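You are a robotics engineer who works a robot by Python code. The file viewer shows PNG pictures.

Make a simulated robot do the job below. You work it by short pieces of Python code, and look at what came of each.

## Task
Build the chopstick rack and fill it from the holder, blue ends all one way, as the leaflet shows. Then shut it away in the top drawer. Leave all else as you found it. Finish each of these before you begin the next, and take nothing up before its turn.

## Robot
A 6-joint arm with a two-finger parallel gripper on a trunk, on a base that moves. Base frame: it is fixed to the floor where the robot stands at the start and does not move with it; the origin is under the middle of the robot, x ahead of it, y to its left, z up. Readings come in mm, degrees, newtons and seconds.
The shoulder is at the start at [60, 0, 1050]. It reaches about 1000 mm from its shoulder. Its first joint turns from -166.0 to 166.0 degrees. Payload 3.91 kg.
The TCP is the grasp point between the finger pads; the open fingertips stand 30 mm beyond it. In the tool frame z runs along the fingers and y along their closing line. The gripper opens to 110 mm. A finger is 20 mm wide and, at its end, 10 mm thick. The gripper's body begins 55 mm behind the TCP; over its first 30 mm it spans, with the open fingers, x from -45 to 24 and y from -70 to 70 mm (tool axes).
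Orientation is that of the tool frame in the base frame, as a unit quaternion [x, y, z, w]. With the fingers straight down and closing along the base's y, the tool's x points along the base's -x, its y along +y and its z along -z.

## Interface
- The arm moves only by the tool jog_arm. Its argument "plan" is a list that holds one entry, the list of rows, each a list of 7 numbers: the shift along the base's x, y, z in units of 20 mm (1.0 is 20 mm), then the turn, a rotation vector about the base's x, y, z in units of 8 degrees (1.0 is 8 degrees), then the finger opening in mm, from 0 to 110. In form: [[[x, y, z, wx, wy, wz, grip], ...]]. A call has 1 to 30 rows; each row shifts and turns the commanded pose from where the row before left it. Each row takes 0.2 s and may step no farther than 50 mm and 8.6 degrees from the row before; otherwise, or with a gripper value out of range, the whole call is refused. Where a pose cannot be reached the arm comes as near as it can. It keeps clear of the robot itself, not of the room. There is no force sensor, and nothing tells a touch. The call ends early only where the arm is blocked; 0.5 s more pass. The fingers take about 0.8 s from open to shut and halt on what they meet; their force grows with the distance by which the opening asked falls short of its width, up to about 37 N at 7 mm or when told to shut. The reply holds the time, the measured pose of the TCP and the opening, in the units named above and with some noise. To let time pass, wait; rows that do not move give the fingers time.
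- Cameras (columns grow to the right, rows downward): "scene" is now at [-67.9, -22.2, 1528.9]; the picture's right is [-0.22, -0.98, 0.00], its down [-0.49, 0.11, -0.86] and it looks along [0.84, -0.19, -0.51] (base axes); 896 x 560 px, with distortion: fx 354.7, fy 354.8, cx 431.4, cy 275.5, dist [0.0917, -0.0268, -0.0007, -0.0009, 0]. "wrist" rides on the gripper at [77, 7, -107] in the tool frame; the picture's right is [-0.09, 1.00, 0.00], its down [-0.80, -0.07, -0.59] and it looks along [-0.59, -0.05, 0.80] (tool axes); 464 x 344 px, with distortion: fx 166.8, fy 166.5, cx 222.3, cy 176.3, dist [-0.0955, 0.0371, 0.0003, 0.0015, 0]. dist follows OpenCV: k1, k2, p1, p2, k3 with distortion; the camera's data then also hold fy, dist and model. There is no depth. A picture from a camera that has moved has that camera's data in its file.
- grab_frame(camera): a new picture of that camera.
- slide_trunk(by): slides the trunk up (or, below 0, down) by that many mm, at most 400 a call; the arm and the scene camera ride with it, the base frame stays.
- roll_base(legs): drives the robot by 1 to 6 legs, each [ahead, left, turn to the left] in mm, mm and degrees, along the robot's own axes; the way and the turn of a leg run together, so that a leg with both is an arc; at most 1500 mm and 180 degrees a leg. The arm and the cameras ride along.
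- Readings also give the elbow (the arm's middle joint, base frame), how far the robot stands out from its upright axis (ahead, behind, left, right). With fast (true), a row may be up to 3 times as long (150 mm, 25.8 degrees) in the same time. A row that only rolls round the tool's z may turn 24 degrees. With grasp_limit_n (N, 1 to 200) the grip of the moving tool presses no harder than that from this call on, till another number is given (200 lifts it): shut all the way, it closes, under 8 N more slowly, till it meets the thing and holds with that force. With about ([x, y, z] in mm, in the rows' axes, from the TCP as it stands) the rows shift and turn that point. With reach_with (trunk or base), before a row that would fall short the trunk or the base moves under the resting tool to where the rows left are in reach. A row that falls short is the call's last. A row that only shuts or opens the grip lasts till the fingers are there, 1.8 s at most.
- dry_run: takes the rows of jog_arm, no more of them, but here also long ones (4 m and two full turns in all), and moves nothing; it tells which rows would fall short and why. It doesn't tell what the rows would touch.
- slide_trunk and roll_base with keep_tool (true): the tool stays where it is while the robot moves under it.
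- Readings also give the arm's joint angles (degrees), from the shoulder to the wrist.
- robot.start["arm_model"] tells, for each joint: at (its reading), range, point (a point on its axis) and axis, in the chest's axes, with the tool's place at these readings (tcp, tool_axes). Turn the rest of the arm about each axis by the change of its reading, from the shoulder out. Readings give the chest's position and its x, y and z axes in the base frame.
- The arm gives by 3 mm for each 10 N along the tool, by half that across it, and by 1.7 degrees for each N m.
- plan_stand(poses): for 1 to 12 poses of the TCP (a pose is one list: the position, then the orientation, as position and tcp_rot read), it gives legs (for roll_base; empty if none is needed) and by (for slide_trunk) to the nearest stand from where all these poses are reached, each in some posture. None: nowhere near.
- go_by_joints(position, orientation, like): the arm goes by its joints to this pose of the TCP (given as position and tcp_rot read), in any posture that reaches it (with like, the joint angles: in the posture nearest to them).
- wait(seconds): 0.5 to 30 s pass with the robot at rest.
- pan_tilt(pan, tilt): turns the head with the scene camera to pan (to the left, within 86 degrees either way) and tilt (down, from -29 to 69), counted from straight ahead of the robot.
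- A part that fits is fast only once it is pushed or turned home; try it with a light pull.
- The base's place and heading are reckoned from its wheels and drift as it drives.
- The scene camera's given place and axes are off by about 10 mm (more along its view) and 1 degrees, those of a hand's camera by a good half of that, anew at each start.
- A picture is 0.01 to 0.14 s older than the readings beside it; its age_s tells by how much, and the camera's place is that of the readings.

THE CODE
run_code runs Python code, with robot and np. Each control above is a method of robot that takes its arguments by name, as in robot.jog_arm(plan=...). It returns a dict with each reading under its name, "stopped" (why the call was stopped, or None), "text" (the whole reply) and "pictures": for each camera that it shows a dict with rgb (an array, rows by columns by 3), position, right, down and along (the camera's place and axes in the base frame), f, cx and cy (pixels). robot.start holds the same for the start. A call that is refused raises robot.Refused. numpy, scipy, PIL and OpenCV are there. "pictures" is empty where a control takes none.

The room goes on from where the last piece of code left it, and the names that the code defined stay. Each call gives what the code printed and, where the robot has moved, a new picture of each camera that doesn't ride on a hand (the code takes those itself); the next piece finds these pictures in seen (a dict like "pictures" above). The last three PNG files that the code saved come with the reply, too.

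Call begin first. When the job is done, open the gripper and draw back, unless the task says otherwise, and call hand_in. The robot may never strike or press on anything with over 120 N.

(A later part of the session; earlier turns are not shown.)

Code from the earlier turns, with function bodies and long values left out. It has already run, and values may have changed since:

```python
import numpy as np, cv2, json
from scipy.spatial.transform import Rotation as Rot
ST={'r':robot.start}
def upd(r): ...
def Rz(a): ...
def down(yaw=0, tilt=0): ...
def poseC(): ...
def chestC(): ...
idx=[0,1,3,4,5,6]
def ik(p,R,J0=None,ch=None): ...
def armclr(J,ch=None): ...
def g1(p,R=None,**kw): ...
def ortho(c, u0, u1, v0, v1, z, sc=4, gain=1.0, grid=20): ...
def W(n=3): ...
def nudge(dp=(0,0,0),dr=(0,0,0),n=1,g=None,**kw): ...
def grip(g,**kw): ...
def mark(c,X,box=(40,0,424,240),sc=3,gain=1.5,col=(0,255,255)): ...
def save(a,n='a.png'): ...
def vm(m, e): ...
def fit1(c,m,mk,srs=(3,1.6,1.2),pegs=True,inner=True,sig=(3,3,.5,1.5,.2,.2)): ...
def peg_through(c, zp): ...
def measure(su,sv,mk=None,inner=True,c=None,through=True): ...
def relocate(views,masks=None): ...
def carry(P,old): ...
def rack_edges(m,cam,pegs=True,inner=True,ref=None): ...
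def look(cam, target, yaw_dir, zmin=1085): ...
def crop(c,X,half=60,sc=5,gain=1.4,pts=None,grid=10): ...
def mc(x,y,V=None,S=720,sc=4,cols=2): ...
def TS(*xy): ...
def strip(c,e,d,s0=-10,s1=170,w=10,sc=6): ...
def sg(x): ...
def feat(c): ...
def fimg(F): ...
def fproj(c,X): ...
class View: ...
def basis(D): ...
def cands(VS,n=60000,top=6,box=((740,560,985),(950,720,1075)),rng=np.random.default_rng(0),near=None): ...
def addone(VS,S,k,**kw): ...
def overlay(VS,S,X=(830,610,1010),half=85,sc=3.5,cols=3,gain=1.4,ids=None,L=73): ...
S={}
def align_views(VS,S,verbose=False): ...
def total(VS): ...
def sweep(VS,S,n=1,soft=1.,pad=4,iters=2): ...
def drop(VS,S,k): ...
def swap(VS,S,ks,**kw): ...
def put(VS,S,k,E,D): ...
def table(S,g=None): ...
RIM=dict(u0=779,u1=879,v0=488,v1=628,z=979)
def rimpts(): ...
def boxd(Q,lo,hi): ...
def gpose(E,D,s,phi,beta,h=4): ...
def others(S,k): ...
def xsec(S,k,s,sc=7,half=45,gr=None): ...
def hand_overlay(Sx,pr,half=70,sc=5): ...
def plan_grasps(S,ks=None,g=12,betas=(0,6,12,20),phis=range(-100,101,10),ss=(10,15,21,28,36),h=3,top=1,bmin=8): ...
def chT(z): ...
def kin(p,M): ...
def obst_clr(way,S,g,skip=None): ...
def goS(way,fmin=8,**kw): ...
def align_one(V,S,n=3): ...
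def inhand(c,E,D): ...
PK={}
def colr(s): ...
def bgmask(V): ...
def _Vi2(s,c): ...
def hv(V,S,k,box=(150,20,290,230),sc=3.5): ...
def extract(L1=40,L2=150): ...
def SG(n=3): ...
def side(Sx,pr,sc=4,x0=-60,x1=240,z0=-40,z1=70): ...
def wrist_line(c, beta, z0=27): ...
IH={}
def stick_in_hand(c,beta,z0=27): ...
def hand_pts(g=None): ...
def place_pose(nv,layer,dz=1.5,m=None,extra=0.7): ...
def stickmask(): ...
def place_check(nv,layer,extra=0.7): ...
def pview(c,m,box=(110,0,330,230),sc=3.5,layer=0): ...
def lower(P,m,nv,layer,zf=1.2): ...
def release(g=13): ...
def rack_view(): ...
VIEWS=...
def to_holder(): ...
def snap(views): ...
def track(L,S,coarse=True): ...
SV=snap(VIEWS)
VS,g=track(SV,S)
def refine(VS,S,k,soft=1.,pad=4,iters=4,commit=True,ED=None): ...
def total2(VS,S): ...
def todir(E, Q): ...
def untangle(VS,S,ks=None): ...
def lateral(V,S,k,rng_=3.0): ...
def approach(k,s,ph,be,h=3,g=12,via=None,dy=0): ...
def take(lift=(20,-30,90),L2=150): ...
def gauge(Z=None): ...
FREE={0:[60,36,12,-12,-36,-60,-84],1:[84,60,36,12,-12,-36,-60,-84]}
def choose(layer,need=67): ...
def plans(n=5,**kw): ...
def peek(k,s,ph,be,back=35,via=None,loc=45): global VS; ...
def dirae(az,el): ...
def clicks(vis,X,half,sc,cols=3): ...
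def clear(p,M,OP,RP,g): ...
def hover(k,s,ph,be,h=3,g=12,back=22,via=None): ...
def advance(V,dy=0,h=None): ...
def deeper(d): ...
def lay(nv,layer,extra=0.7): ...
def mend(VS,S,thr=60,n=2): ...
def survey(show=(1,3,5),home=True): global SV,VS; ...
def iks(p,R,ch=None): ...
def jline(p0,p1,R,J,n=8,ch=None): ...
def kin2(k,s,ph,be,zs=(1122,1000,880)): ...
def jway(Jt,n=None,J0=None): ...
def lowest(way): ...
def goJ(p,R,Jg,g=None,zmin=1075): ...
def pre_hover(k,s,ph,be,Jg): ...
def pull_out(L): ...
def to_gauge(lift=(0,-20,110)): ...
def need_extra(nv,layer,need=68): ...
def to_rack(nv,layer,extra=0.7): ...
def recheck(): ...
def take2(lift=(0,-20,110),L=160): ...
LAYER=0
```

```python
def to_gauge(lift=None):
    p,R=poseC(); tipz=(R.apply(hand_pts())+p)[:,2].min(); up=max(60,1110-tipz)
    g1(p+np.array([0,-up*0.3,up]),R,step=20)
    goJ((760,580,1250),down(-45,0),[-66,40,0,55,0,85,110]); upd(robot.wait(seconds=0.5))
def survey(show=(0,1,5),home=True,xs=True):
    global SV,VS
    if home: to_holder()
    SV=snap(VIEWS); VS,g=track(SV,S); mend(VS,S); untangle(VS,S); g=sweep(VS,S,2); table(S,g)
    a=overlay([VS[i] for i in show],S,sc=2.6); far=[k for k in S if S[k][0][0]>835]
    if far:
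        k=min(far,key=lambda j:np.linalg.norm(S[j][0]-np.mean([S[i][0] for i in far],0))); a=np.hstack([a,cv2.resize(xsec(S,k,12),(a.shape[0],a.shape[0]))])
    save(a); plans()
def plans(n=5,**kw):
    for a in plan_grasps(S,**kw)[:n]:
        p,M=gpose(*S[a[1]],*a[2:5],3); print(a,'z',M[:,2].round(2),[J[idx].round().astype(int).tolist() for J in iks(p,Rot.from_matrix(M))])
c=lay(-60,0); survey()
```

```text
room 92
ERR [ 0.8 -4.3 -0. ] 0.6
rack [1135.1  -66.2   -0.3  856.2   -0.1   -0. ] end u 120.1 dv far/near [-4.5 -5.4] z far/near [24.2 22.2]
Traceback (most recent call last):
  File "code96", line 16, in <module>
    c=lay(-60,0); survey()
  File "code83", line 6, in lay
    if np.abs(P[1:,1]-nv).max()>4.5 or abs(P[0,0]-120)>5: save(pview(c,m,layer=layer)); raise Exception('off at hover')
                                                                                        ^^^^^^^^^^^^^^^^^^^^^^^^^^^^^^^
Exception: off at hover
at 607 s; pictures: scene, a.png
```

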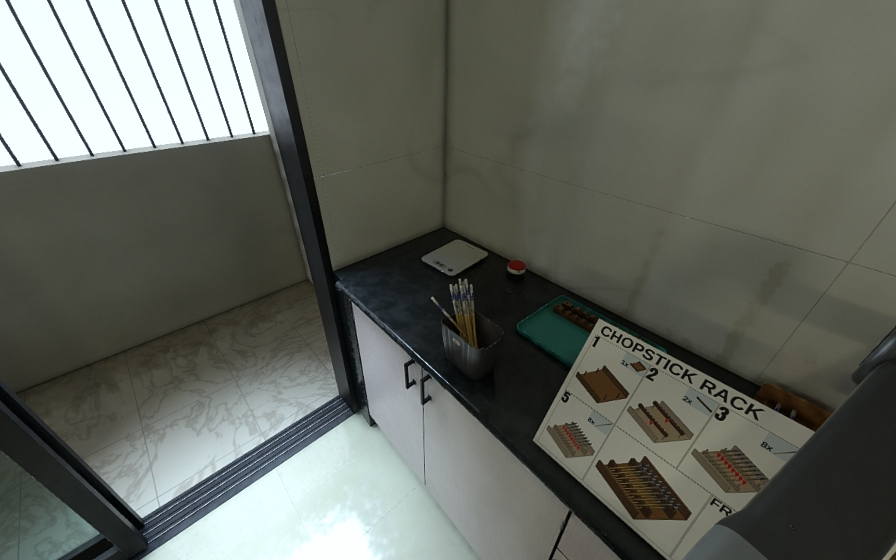

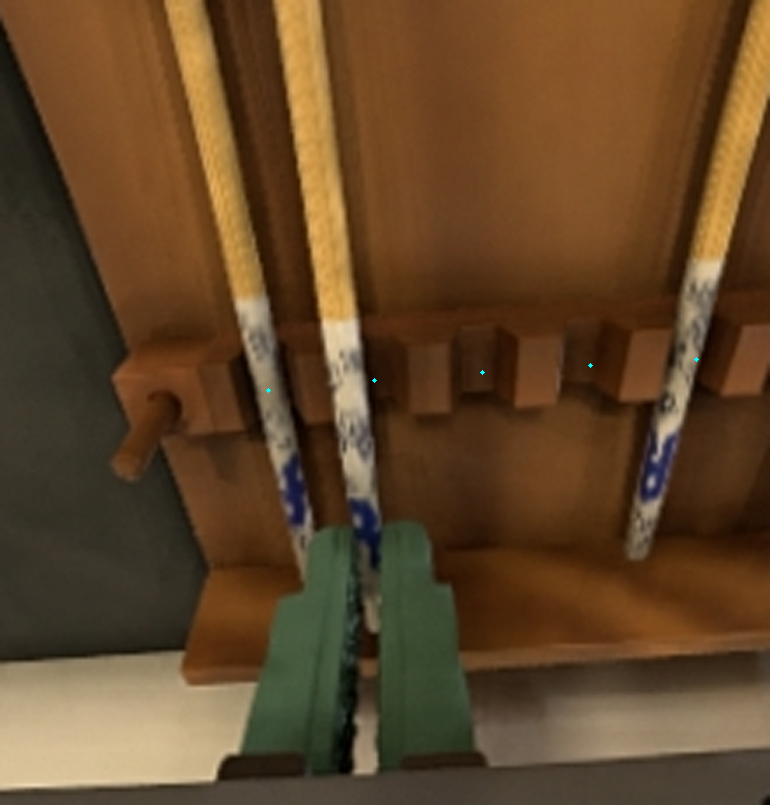

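```python
def lay(nv,layer,extra=0.7,there=False):
    S.pop(PK['k'],None); zf=max(1.2,120*np.tan(np.radians(extra))-1.0)
    J,e=ik(*place_pose(nv,layer,extra=extra),[5,70,0,40,0,60,0]); print('room',round(armclr(J)))
    assert armclr(J)>64
    c,m,P=place_check(nv,layer) if there else to_rack(nv,layer,extra)
    if np.abs(P[1:,1]-nv).max()>8 or abs(P[0,0]-120)>6: save(pview(c,m,layer=layer)); raise Exception('off at hover')
    if np.abs(P[1:,1]-nv).max()>2.0: c,m,P=lower(P,m,nv,layer,zf+14)
    c,m,P=lower(P,m,nv,layer,zf); Z=[pview(c,m,sc=2.5,layer=layer)]
    if np.abs(P[1:,1]-nv).max()>2.8: save(Z[0]); raise Exception('off when down')
    c=release(); Z.append(pview(c,m,sc=2,layer=layer)); FREE[layer].remove(nv)
    c=rack_view(); o=ortho(c,1000,1275,-200,70,873+21*layer,460/275+1e-4,1.7); save(np.hstack([Z[1],o[:460]]),'b.png'); return c
c=lay(-60,0,there=True); survey()
```

```text
room 94
rack [1135.1  -66.2   -0.3  856.2   -0.1   -0. ] end u 120.1 dv far/near [-4.5 -5.3] z far/near [24.2 22.2]
rack [1134.5  -65.8   -0.4  856.3   -0.    -0. ] end u 119.3 dv far/near [2.9 2. ] z far/near [15.5 13.6]
rack [1134.9  -65.7   -0.3  856.4   -0.    -0. ] end u 120.0 dv far/near [1.1 1.2] z far/near [2.1 0.7]
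ERR [-0.2  4.2 -0.4] 0.6
moved {2: 8.7, 5: 20.0, 7: 6.6, 8: 22.7, 9: 14.0, 11: 9.1, 14: 4.6, 15: 11.7, 10: 6.1, 0: 3.9, 4: 13.4}
gain {2: 543, 5: 173, 7: 503, 8: 627, 9: 1190, 11: 458, 14: 1227, 15: -2, 10: 1294, 0: 398, 4: 133}
re-seeded 15 97
untangled 0 7 3
0 [ 875.9  670.2 1022. ] az 61 el 44 tip [791. 519. 855.] 149
2 [ 885.6  666.8 1039.2] az 59 el 48 tip [803. 529. 861.] 583
4 [ 893.7  657.8 1035.9] az 68 el 47 tip [833. 505. 861.] 144
5 [ 898.6  635.8 1029.7] az 53 el 45 tip [796. 501. 860.] 1050
7 [ 869.2  670.  1026.4] az 67 el 44 tip [802. 510. 861.] 45
8 [ 883.8  649.4 1029.1] az 59 el 44 tip [795. 501. 862.] 761
9 [ 875.6  651.  1028.7] az 60 el 44 tip [788. 502. 862.] 1226
10 [ 860.1  675.8 1027.2] az 65 el 44 tip [786. 519. 861.] 1246
11 [ 893.2  650.8 1042.4] az 61 el 49 tip [817. 514. 861.] 564
14 [ 791.1  674.2 1020. ] az 109 el 40 tip [853. 500. 867.] 1235
15 [ 869.8  671.6 1018.5] az 62 el 41 tip [784. 511. 862.] 191
(5.15, 14, 21, 0, 12, 20.8, 26) z [-0.26  0.74 -0.62] [[-54, 53, 66, 63, 47, -96]]
(2.15, 5, 15, -80, 0, 3.2, 48) z [-0.71  0.69 -0.12] [[-38, 76, 34, 81, 95, -66]]
(1.23, 10, 15, 50, 0, 1.3, 23) z [ 0.88  0.07 -0.46] [[-77, 62, 72, -81, 58, 89]]
(-2.07, 9, 21, 20, 0, -2.3, 44) z [ 0.62  0.39 -0.68] [[-66, 51, 87, -92, 24, 96]]
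(-4.38, 11, 15, 10, 0, -4.6, 53) z [ 0.51  0.57 -0.64] [[-55, 49, 86, -138, 7, 133]]
at 633 s; pictures: scene, b.png, a.png
```

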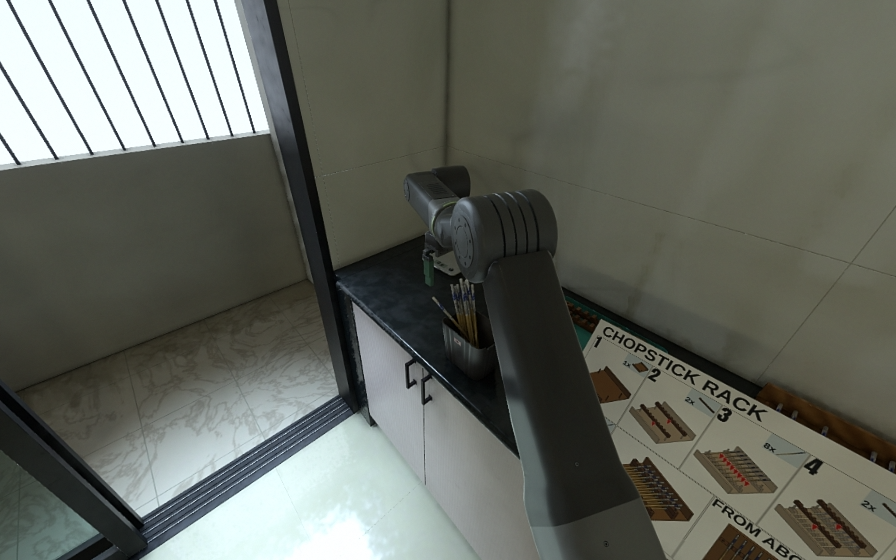

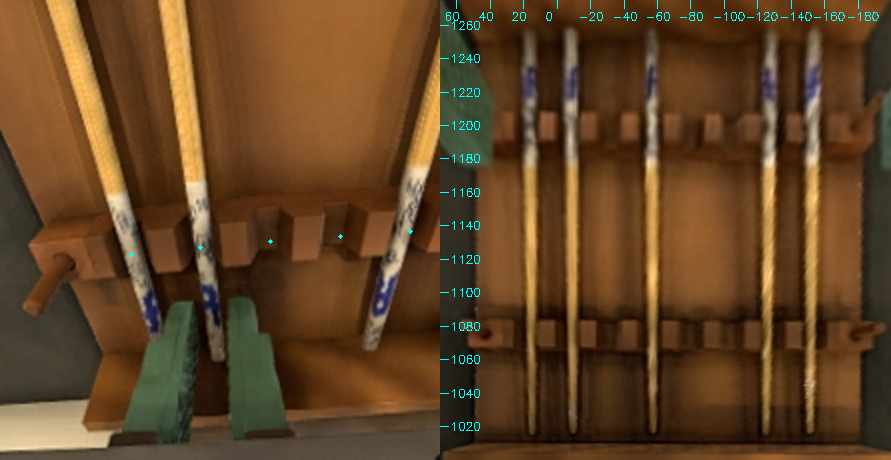

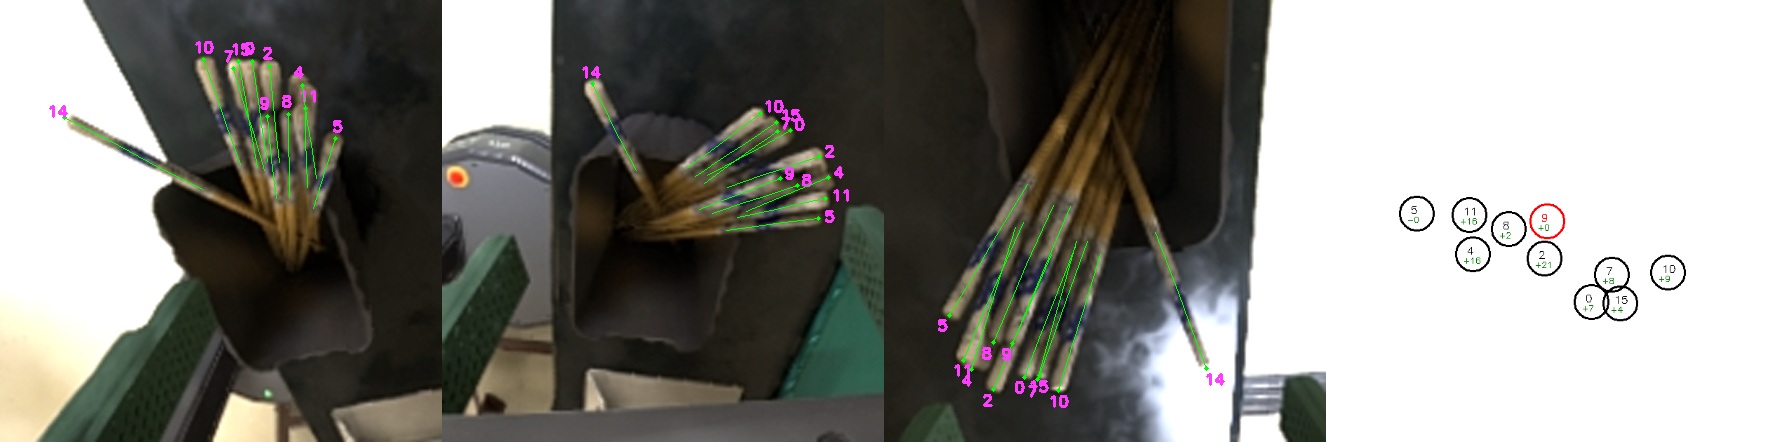

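```python
grip(14); V2=approach(14,22,0,10,h=5.5,g=14)
ih=inhand(V2.c,*S[14]); assert abs(ih['y'])<3.2 and ih['z']<27
import shutil; shutil.copy('a.png','b.png'); take2()
```

```text
clear [19.6 26.8 26.9]
lat 0.44 {'s': 22.2, 'y': 1.47, 'z': 39.8, 'yaw': -0.1, 'beta': -9.7} J [-54.1, 51.1, 0.0, 67.0, 59.2, 46.9, -92.8]
lat -0.37 {'s': 20.5, 'y': 0.74, 'z': 26.4, 'yaw': -0.0, 'beta': -9.7} J [-55.1, 52.4, 0.0, 66.0, 59.5, 46.0, -92.5]
grip 5.5
(array([263., 166., 409., 189.]), np.float64(0.0))
grip 5.5
goJ [-70.  39.  48.   0.  93. 115.] lowest 1114 clr [99. 99. 99.]
side fit (score,z,beta) [12.  28.5 -8.5] planned -10
{'s': 18.1, 'psi': 0.17, 'beta': -9.25, 'z': 24.5, 'warm': 0.21, 'bg': 0.01, 'held': 1.0} grip 5.5
{36: 0.7, -12: 0.7, -36: 0.7}
at 658 s; pictures: scene, b.png, a.png
```

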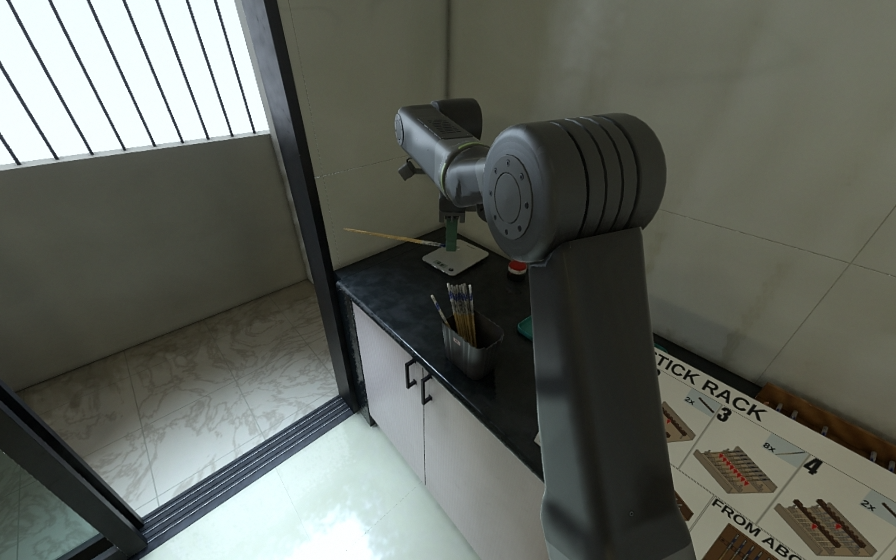

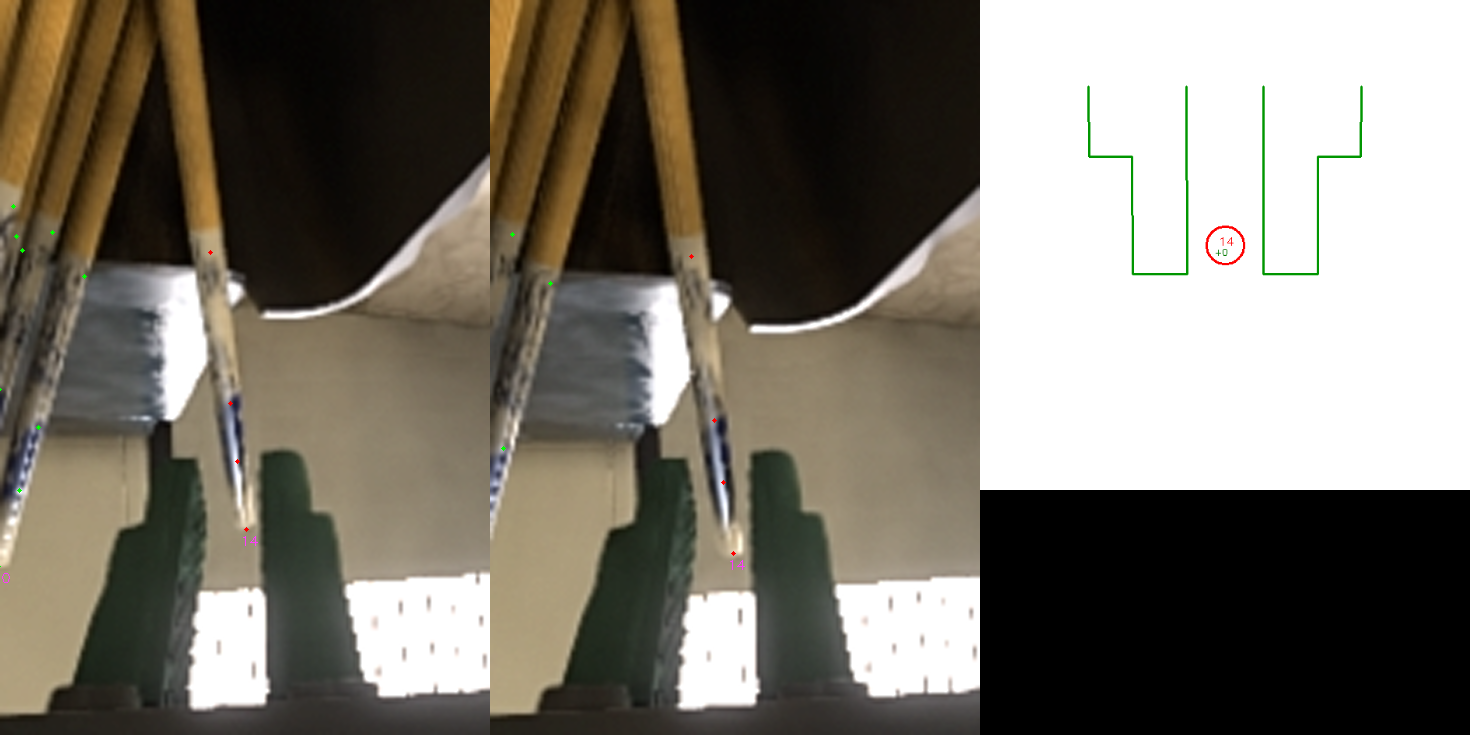

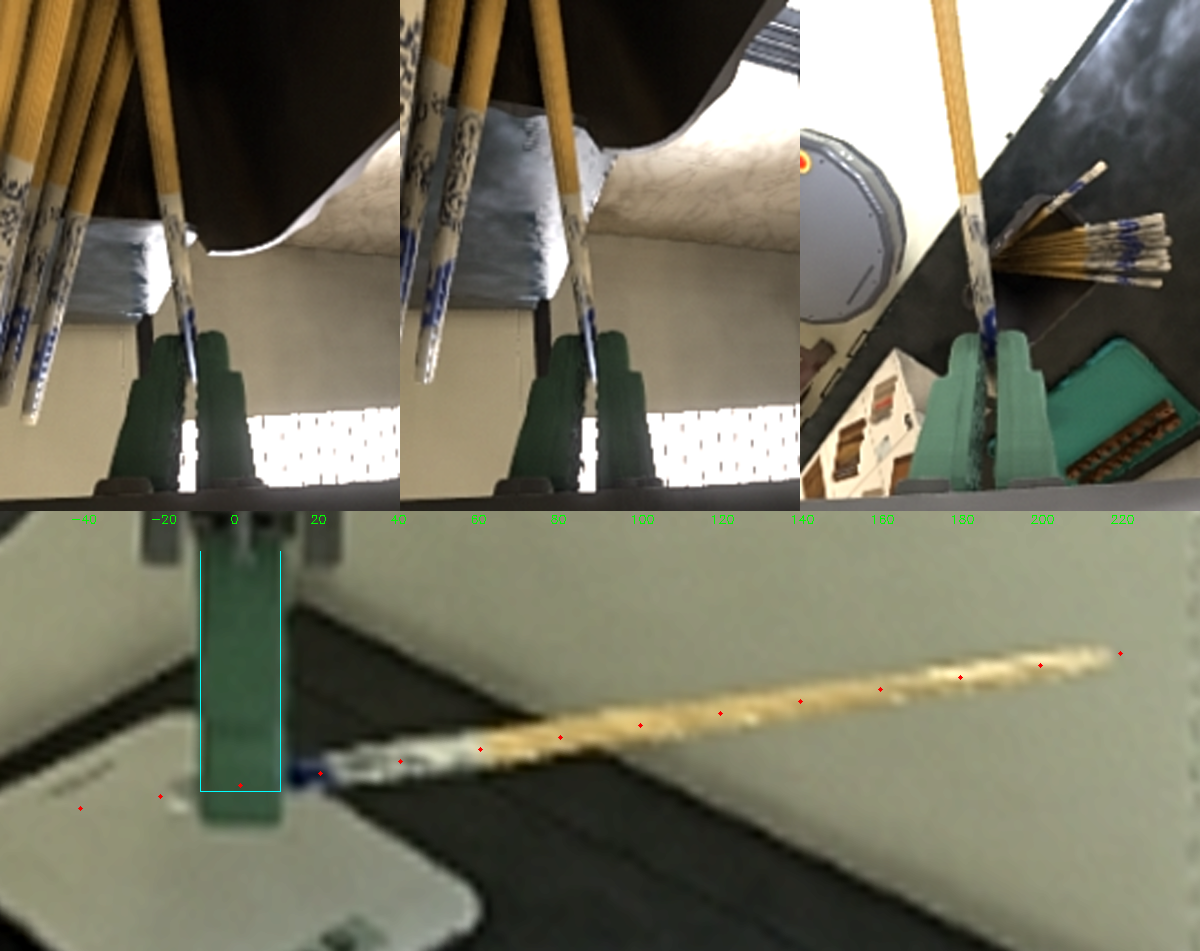

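```python
IH['z']=26
c=lay(-36,0); survey()
```

```text
room 97
ERR [ 0.4  4.2 -1.9] 0.3
rack [1134.4  -65.8   -0.3  856.9   -0.    -0. ] end u 120.3 dv far/near [3.  3.4] z far/near [22.4 20.9]
rack [1134.4  -66.3   -0.3  856.4   -0.    -0. ] end u 119.9 dv far/near [-1.1 -0.7] z far/near [16.7 15.2]
rack [1134.8  -66.7   -0.3  857.4   -0.     0. ] end u 119.2 dv far/near [-0.6 -0.3] z far/near [2.3 1.6]
moved {2: 18.3, 5: 8.1, 7: 8.7, 8: 8.3, 9: 7.9, 11: 16.4, 10: 13.2, 0: 3.0, 4: 15.7, 15: 14.0}
gain {2: 629, 5: 1182, 7: 662, 8: 69, 9: 119, 11: 160, 10: 1330, 0: 592, 4: 55, 15: 838}
untangled 4 11 14
0 [ 875.6  672.3 1019.7] az 61 el 42 tip [788. 516. 860.] 610
2 [ 880.4  664.  1021.9] az 59 el 42 tip [789. 512. 860.] 565
4 [ 886.7  662.  1020.7] az 67 el 43 tip [817. 501. 857.] 86
5 [ 896.7  642.9 1026.3] az 54 el 43 tip [794. 501. 862.] 1180
7 [ 865.8  673.1 1019. ] az 64 el 41 tip [786. 510. 862.] 710
8 [ 881.5  653.5 1020.3] az 60 el 42 tip [793. 498. 861.] 110
9 [ 883.5  653.2 1030.5] az 53 el 44 tip [781. 515. 863.] 184
10 [ 849.5  679.1 1035.2] az 67 el 46 tip [786. 526. 862.] 1318
11 [ 890.2  657.2 1025.9] az 60 el 43 tip [802. 507. 862.] 195
15 [ 859.1  675.7 1026.5] az 65 el 43 tip [785. 518. 861.] 824
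(3.63, 10, 15, 30, 0, 3.0, 64) z [ 0.7   0.39 -0.6 ] [[-70, 53, 84, -95, 32, 97]]
(3.35, 5, 28, -50, 0, 5.0, 25) z [-0.36  0.81 -0.47] [[-42, 60, 56, 71, 64, -69]]
(0.17, 9, 36, 20, 6, -0.6, 38) z [ 0.71  0.38 -0.6 ] [[-65, 53, 89, -107, 30, 116]]
(-6.68, 7, 36, 0, 6, -7.0, 27) z [ 0.32  0.65 -0.69] [[-65, 50, 82, -4, 0, 4]]
(-7.21, 8, 36, -10, 6, -7.4, 24) z [ 0.21  0.72 -0.66] [[-56, 49, 75, 58, 16, -59]]
at 693 s; pictures: scene, b.png, a.png
```

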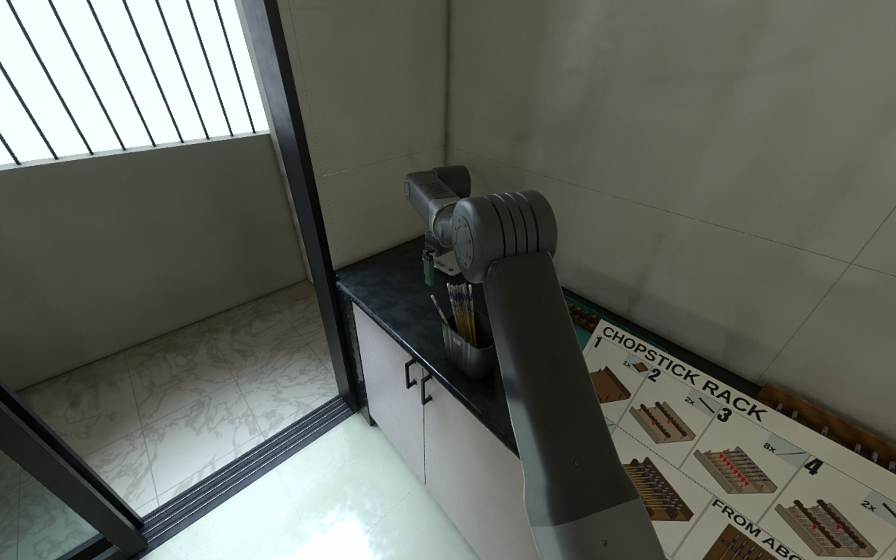

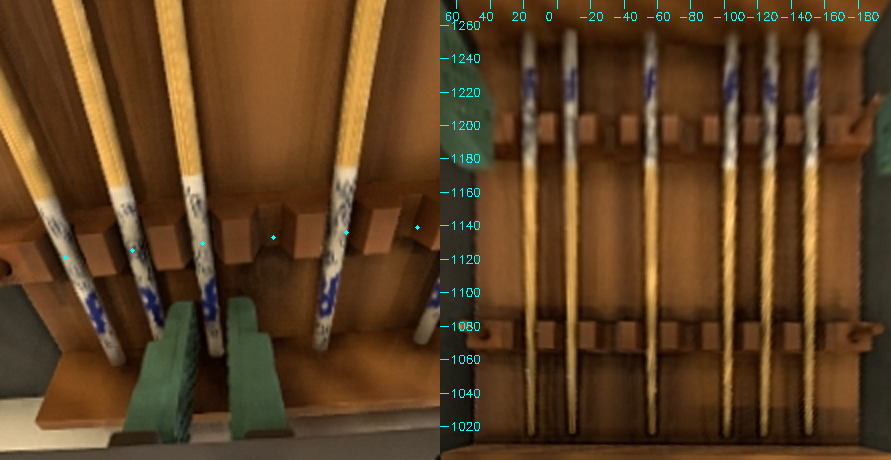

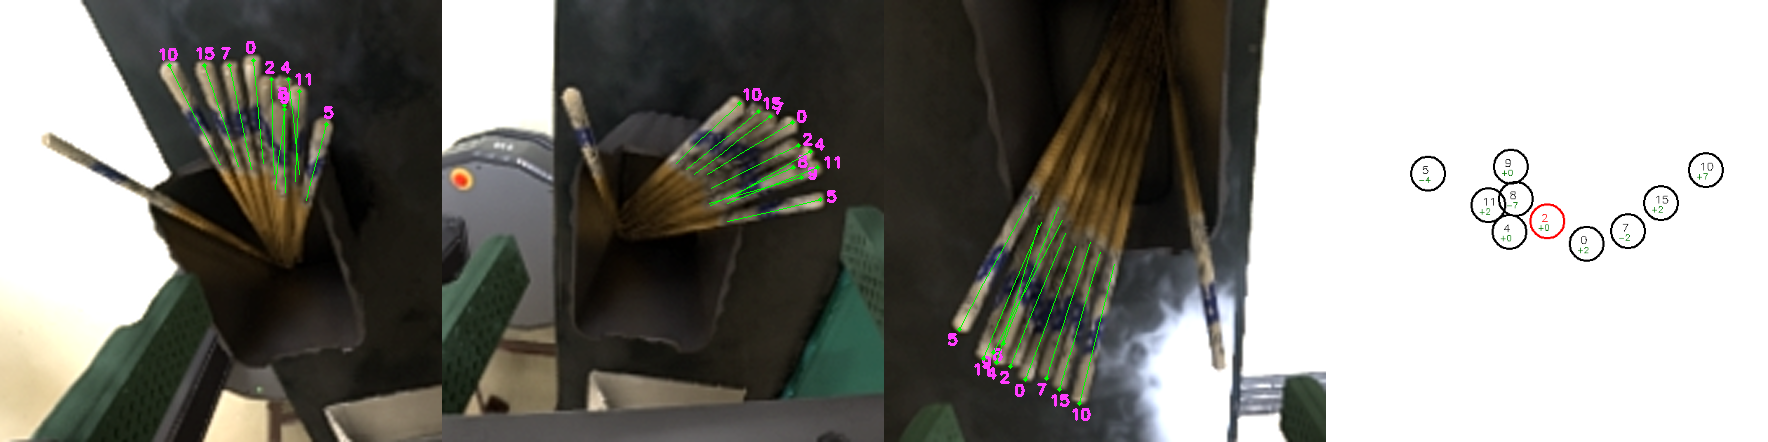

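```python
_mend=mend
def mend(VS,S,thr=200,n=3): return _mend(VS,S,thr,n)
drop(VS,S,8); sweep(VS,S,2); print(addone(VS,S,8,top=4,n=40000)); mend(VS,S); untangle(VS,S); g=sweep(VS,S,2); table(S,g)
def sview(show=(0,1,5)):
    a=overlay([VS[i] for i in show],S,sc=2.6); far=[k for k in S if S[k][0][0]>835]
    if far:
        k=min(far,key=lambda j:np.linalg.norm(S[j][0]-np.mean([S[i][0] for i in far],0))); a=np.hstack([a,cv2.resize(xsec(S,k,12),(a.shape[0],a.shape[0]))])
    save(a)
sview(); plans()
```

```text
1246.1002847467694
re-seeded 4 0
re-seeded 4 0
re-seeded 4 -1
0 [ 875.6  672.3 1019.7] az 61 el 41 tip [788. 514. 861.] 628
2 [ 880.3  663.8 1021.3] az 60 el 42 tip [790. 509. 862.] 666
4 [ 886.7  661.7 1020.9] az 66 el 43 tip [816. 500. 859.] 118
5 [ 896.7  642.9 1026.3] az 54 el 43 tip [794. 501. 862.] 1179
7 [ 865.9  673.1 1019.1] az 64 el 41 tip [786. 510. 863.] 741
8 [ 785.4  672.1 1031.3] az 93 el 45 tip [794. 504. 861.] 1246
9 [ 883.   653.9 1026. ] az 57 el 43 tip [788. 505. 863.] 652
10 [ 849.5  679.1 1035.2] az 67 el 46 tip [786. 526. 862.] 1317
11 [ 890.2  657.  1026.2] az 58 el 43 tip [798. 507. 863.] 269
15 [ 859.1  675.7 1026.5] az 65 el 43 tip [785. 518. 861.] 829
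(5.05, 8, 28, 0, 6, 28.8, 29) z [-0.04  0.78 -0.63] [[-58, 48, 76, 69, 30, -91]]
(3.72, 5, 15, -40, 6, 3.6, 24) z [-0.17  0.86 -0.48] [[-44, 56, 63, 75, 50, -73]]
(3.63, 10, 15, 30, 0, 3.0, 35) z [ 0.7   0.39 -0.6 ] [[-70, 53, 84, -95, 32, 97]]
(-1.93, 9, 15, 20, 0, -2.2, 24) z [ 0.63  0.35 -0.69] [[-67, 52, 84, -82, 26, 88]]
(-6.71, 7, 36, 0, 6, -7.1, 27) z [ 0.32  0.65 -0.69] []
at 693 s; pictures: a.png
```

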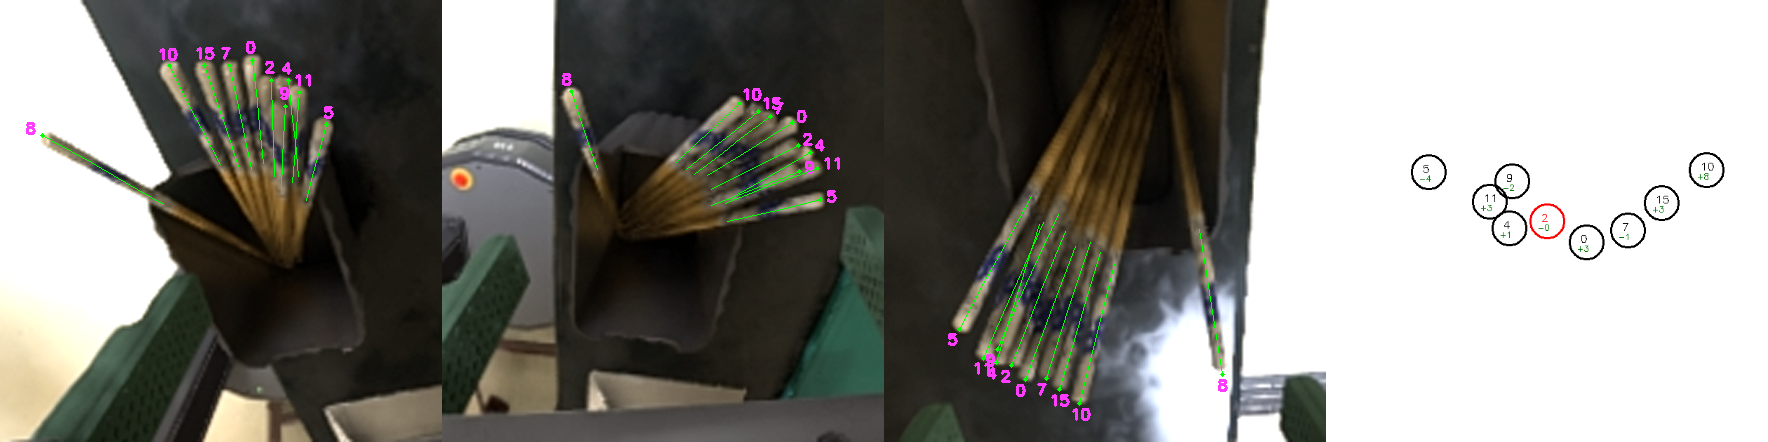

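```python
def gauge(Z=None):
    c=W(3); Sx=SG(); a,b=side(Sx,c['tcp']); print('side fit (score,z,beta)',b,'planned',-PK['be'])
    be=b[2]-0.5; z=float(np.clip(b[1]-2.7,23,28))
    IH.update(stick_in_hand(c,be,z)); IH['held']=True; print({k:float(v) for k,v in IH.items()},'grip',ST['r']['grip_width'])
    Z=(Z or [])+[mark(c,[],box=(130,0,310,230),sc=3)]; top=np.hstack([cv2.resize(z,(250,320)) for z in Z])
    save(np.hstack([top,cv2.resize(a,(873,320))]))
def approach(k,s,ph,be,h=3,g=12,via=None,dy=0):
    V=hover(k,s,ph,be,h,g,back=16,via=via); a=hv(V,S,k,box=(160,40,280,210),sc=3); V2=advance(V,dy=dy)
    p,M=gpose(*S[k],s,ph,be,h); x=cv2.resize(xsec(S,k,s,gr=(p,M,g)),(510,510))
    save(np.hstack([a,hv(V2,S,k,box=(160,40,280,210),sc=3),x]),'b.png'); return V2
grip(14); V2=approach(8,25,-5,7,h=5.5,g=14)
ih=inhand(V2.c,*S[8]); assert abs(ih['y'])<3.2 and ih['z']<27
take2()
```

```text
clear [24.9 33.4 27.3]
lat -0.53 {'s': 25.2, 'y': -0.52, 'z': 39.7, 'yaw': -0.2, 'beta': -7.0} J [-55.4, 47.4, 0.0, 74.8, 69.3, 36.4, -91.1]
lat -0.8 {'s': 25.6, 'y': -0.82, 'z': 24.7, 'yaw': -0.2, 'beta': -7.1} J [-56.2, 49.1, 0.0, 73.4, 69.8, 35.6, -91.2]
grip 5.1
(array([252., 144., 429., 195.]), np.float64(0.0))
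grip 5.4
goJ [-70.  39.  47.   0.  93. 114.] lowest 1113 clr [99. 99. 99.]
side fit (score,z,beta) [12.2 26.5 -6. ] planned -7
{'s': 23.8, 'psi': 0.03, 'beta': -6.5, 'z': 23.8, 'warm': 0.22, 'bg': 0.01, 'held': 1.0} grip 5.4
{36: 0.7, -12: 0.7}
at 718 s; pictures: scene, b.png, a.png
```

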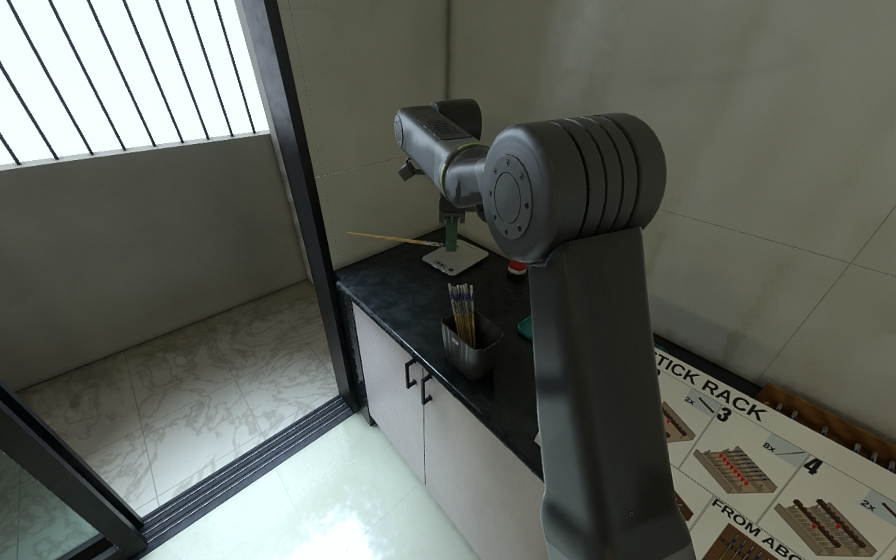

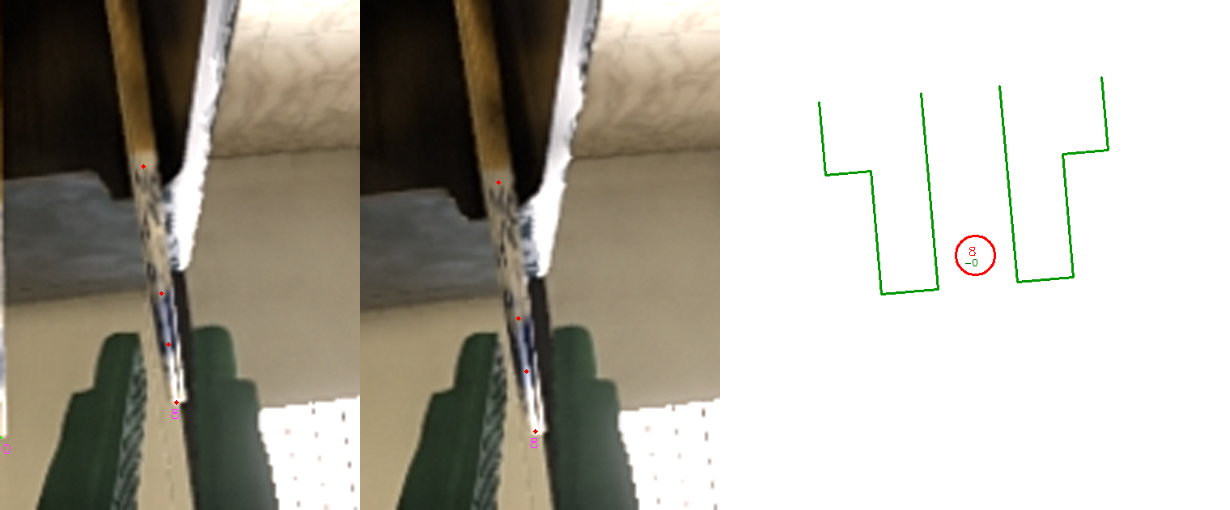

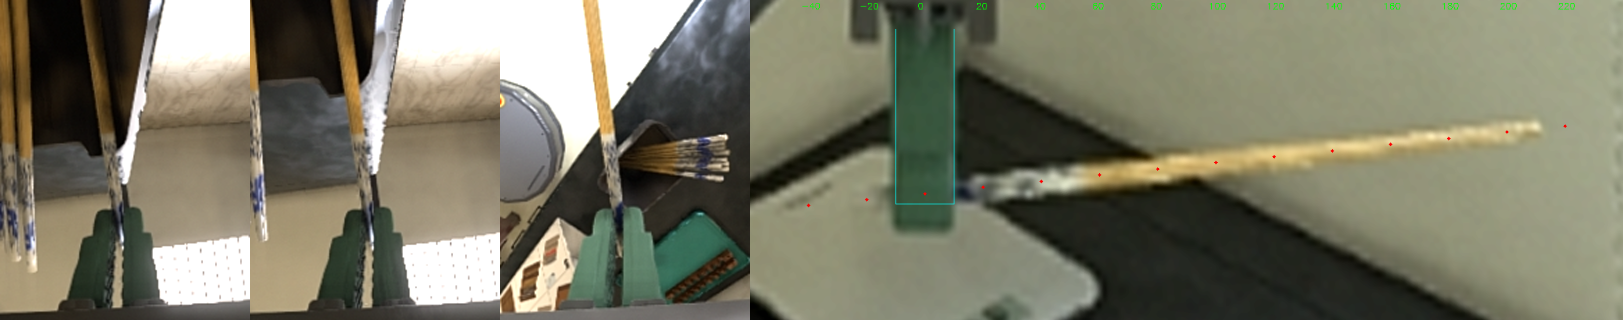

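```python
c=lay(-12,0); survey()
```

```text
room 95
rack [1134.6  -66.5   -0.4  856.3   -0.    -0. ] end u 118.7 dv far/near [-1.3 -0.9] z far/near [24.5 22.9]
rack [1135.4  -66.9   -0.3  856.    -0.1   -0. ] end u 121.7 dv far/near [-0.4  0. ] z far/near [ 1.  -0.3]
moved {2: 4.1, 5: 4.3, 7: 3.5, 9: 4.1, 11: 4.5, 10: 3.8, 0: 3.0, 15: 4.3, 4: 4.4}
gain {2: 595, 5: 1161, 7: 664, 9: 629, 11: 276, 10: 1305, 0: 608, 15: 737, 4: 120}
re-seeded 4 -3
0 [ 877.5  670.2 1018.9] az 59 el 41 tip [784. 515. 861.] 607
2 [ 882.9  660.7 1020.7] az 57 el 42 tip [784. 511. 861.] 595
4 [ 889.1  658.  1020.4] az 63 el 42 tip [808. 500. 858.] 124
5 [ 897.4  638.7 1026.2] az 51 el 44 tip [788. 503. 861.] 1161
7 [ 867.5  670.9 1016.9] az 62 el 40 tip [781. 509. 862.] 668
9 [ 885.1  650.5 1025.3] az 54 el 43 tip [782. 507. 863.] 623
10 [ 852.2  677.9 1032.9] az 65 el 46 tip [781. 526. 862.] 1305
11 [ 892.4  653.1 1025.7] az 55 el 43 tip [790. 509. 863.] 272
15 [ 860.6  673.5 1023.2] az 63 el 42 tip [780. 515. 862.] 738
(3.76, 5, 15, -40, 6, 3.8, 24) z [-0.12  0.87 -0.48] [[-44, 55, 66, 78, 47, -75]]
(3.47, 10, 15, 50, 6, 3.2, 54) z [ 0.91  0.15 -0.37] [[-77, 62, 77, -92, 58, 99]]
(-2.64, 9, 36, 20, 0, -2.9, 47) z [ 0.65  0.32 -0.69] [[-67, 52, 86, -85, 28, 95]]
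(-6.78, 7, 36, 0, 6, -7.1, 27) z [ 0.34  0.64 -0.69] []
(-6.94, 15, 36, -30, 0, -6.6, 31) z [-0.18  0.75 -0.64] [[-51, 54, 64, 61, 45, -63]]
at 749 s; pictures: scene, b.png, a.png
```

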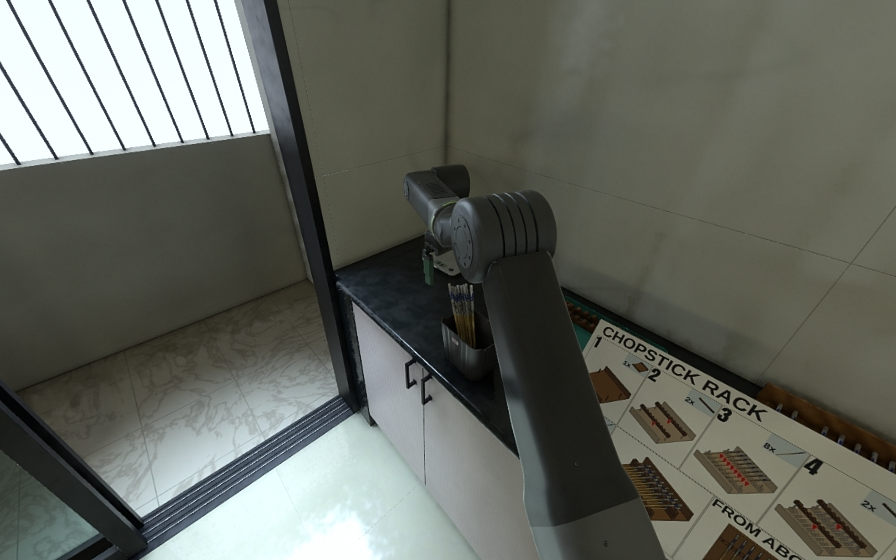

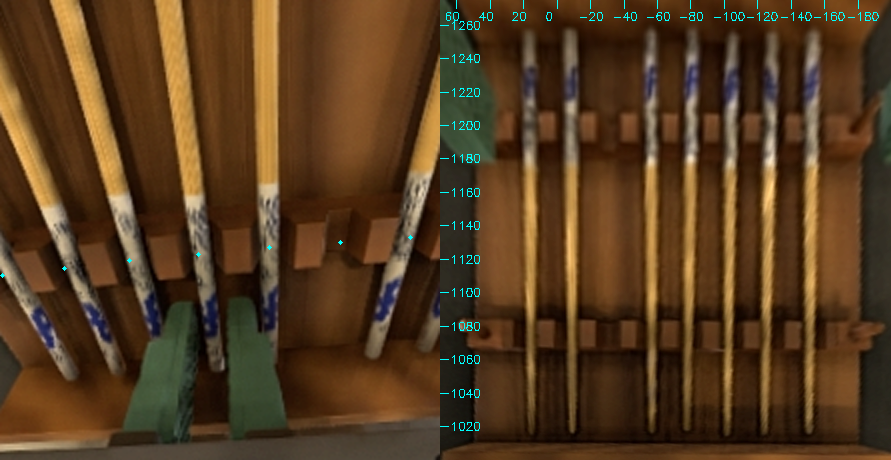

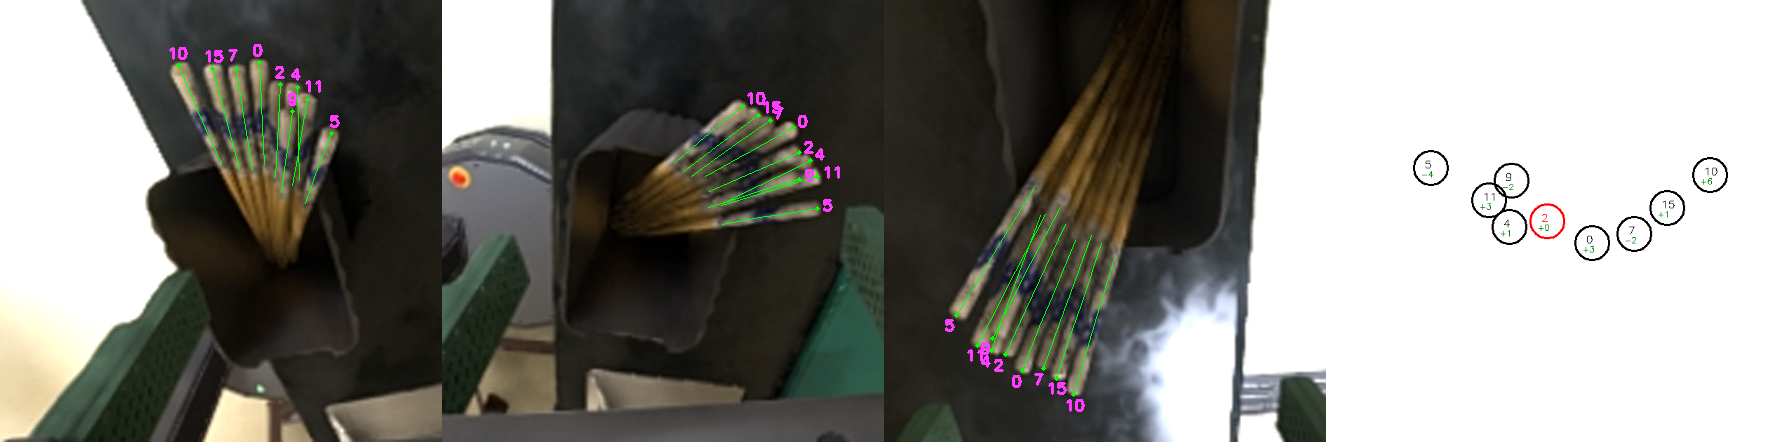

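```python
RIM['yaw']=-2.8
_rp=rimpts
def rimpts():
    P=_rp(); c0=np.array([829,558,0.]); return Rz(RIM['yaw']).apply(P-c0)+c0+np.array(RIM.get('off',[0,0,0]))
def rimview(i=3,z=979):
    a=ortho(SV[i],740,920,440,680,z,2.5,2.5); P=rimpts(); P=P[P[:,2]>z-5]
    for q in P: cv2.circle(a,(int((680-q[1])*2.5),int((920-q[0])*2.5)),1,(0,255,0),-1)
    return a
save(np.hstack([rimview(3),rimview(1)]),'c.png')
grip(12); V2=approach(5,18,-42,6,h=4)
```

```text
clear [ 3.1 23.3 20.2]
lat 0.62 {'s': 20.2, 'y': 0.21, 'z': 41.9, 'yaw': -0.0, 'beta': -6.2} J [-42.2, 54.4, 0.0, 67.1, 78.9, 50.2, -76.4]
lat 0.2 {'s': 20.5, 'y': -0.15, 'z': 25.1, 'yaw': -0.0, 'beta': -6.2} J [-43.4, 55.7, 0.0, 65.8, 79.4, 49.2, -76.2]
at 759 s; pictures: scene, c.png, b.png
```

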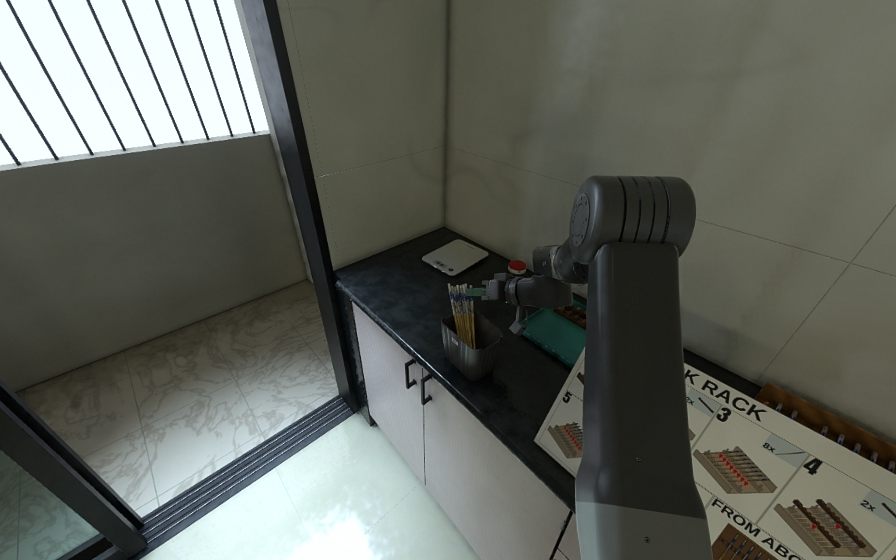

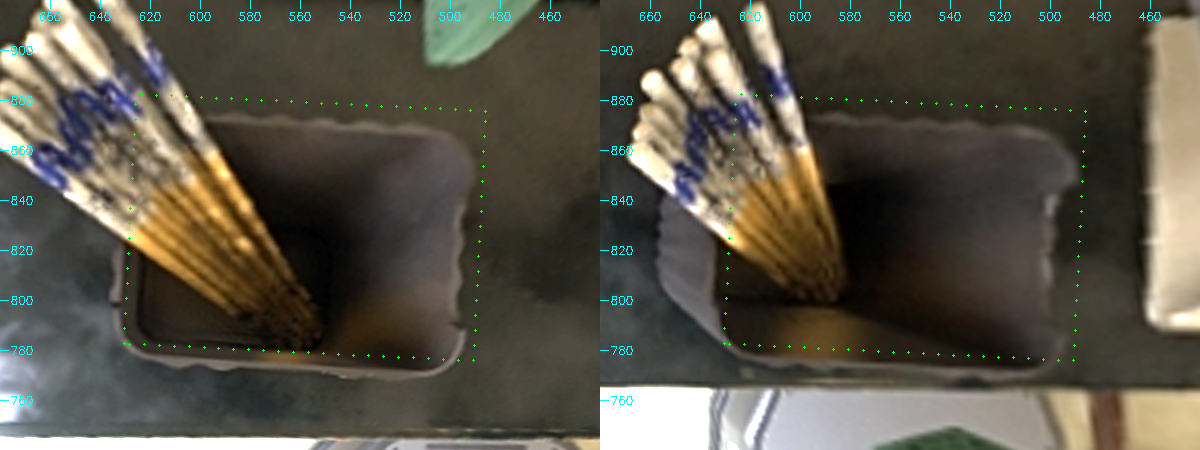

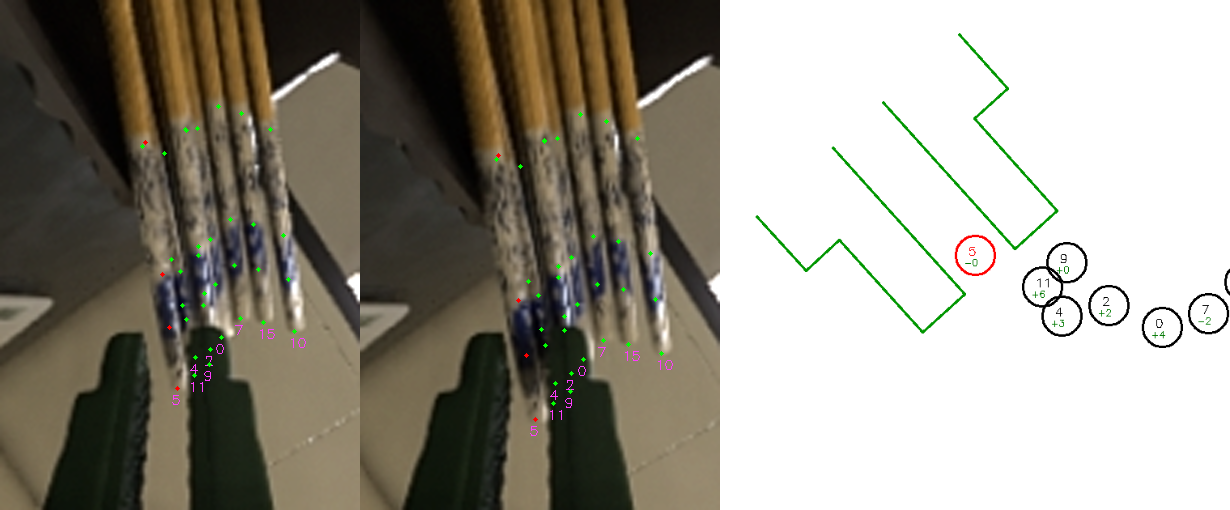

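```python
RIM['off']=[-6,5,0]
def to_gauge(lift=None):
    p,R=poseC(); tipz=(R.apply(hand_pts())+p)[:,2].min(); up=max(60,1110-tipz)
    d=chestC()[0]-p; d[2]=0; d/=np.linalg.norm(d)
    g1(p+d*up*0.45+[0,0,up],R,step=20)
    goJ((760,580,1250),down(-45,0),[-66,40,0,55,0,85,110]); upd(robot.wait(seconds=0.5))
take2(L=150)
```

```text
grip 5.5
(array([177.,  94., 224., 186.]), np.float64(0.0))
grip 5.5
goJ [-70.  39.  48.   0.  93. 115.] lowest 1117 clr [99. 99. 99.]
side fit (score,z,beta) [11.7 26.5 -4. ] planned -6
{'s': 19.2, 'psi': 0.11, 'beta': -4.5, 'z': 23.8, 'warm': 0.22, 'bg': 0.01, 'held': 1.0} grip 5.5
{36: 0.7}
at 773 s; pictures: scene, a.png
```

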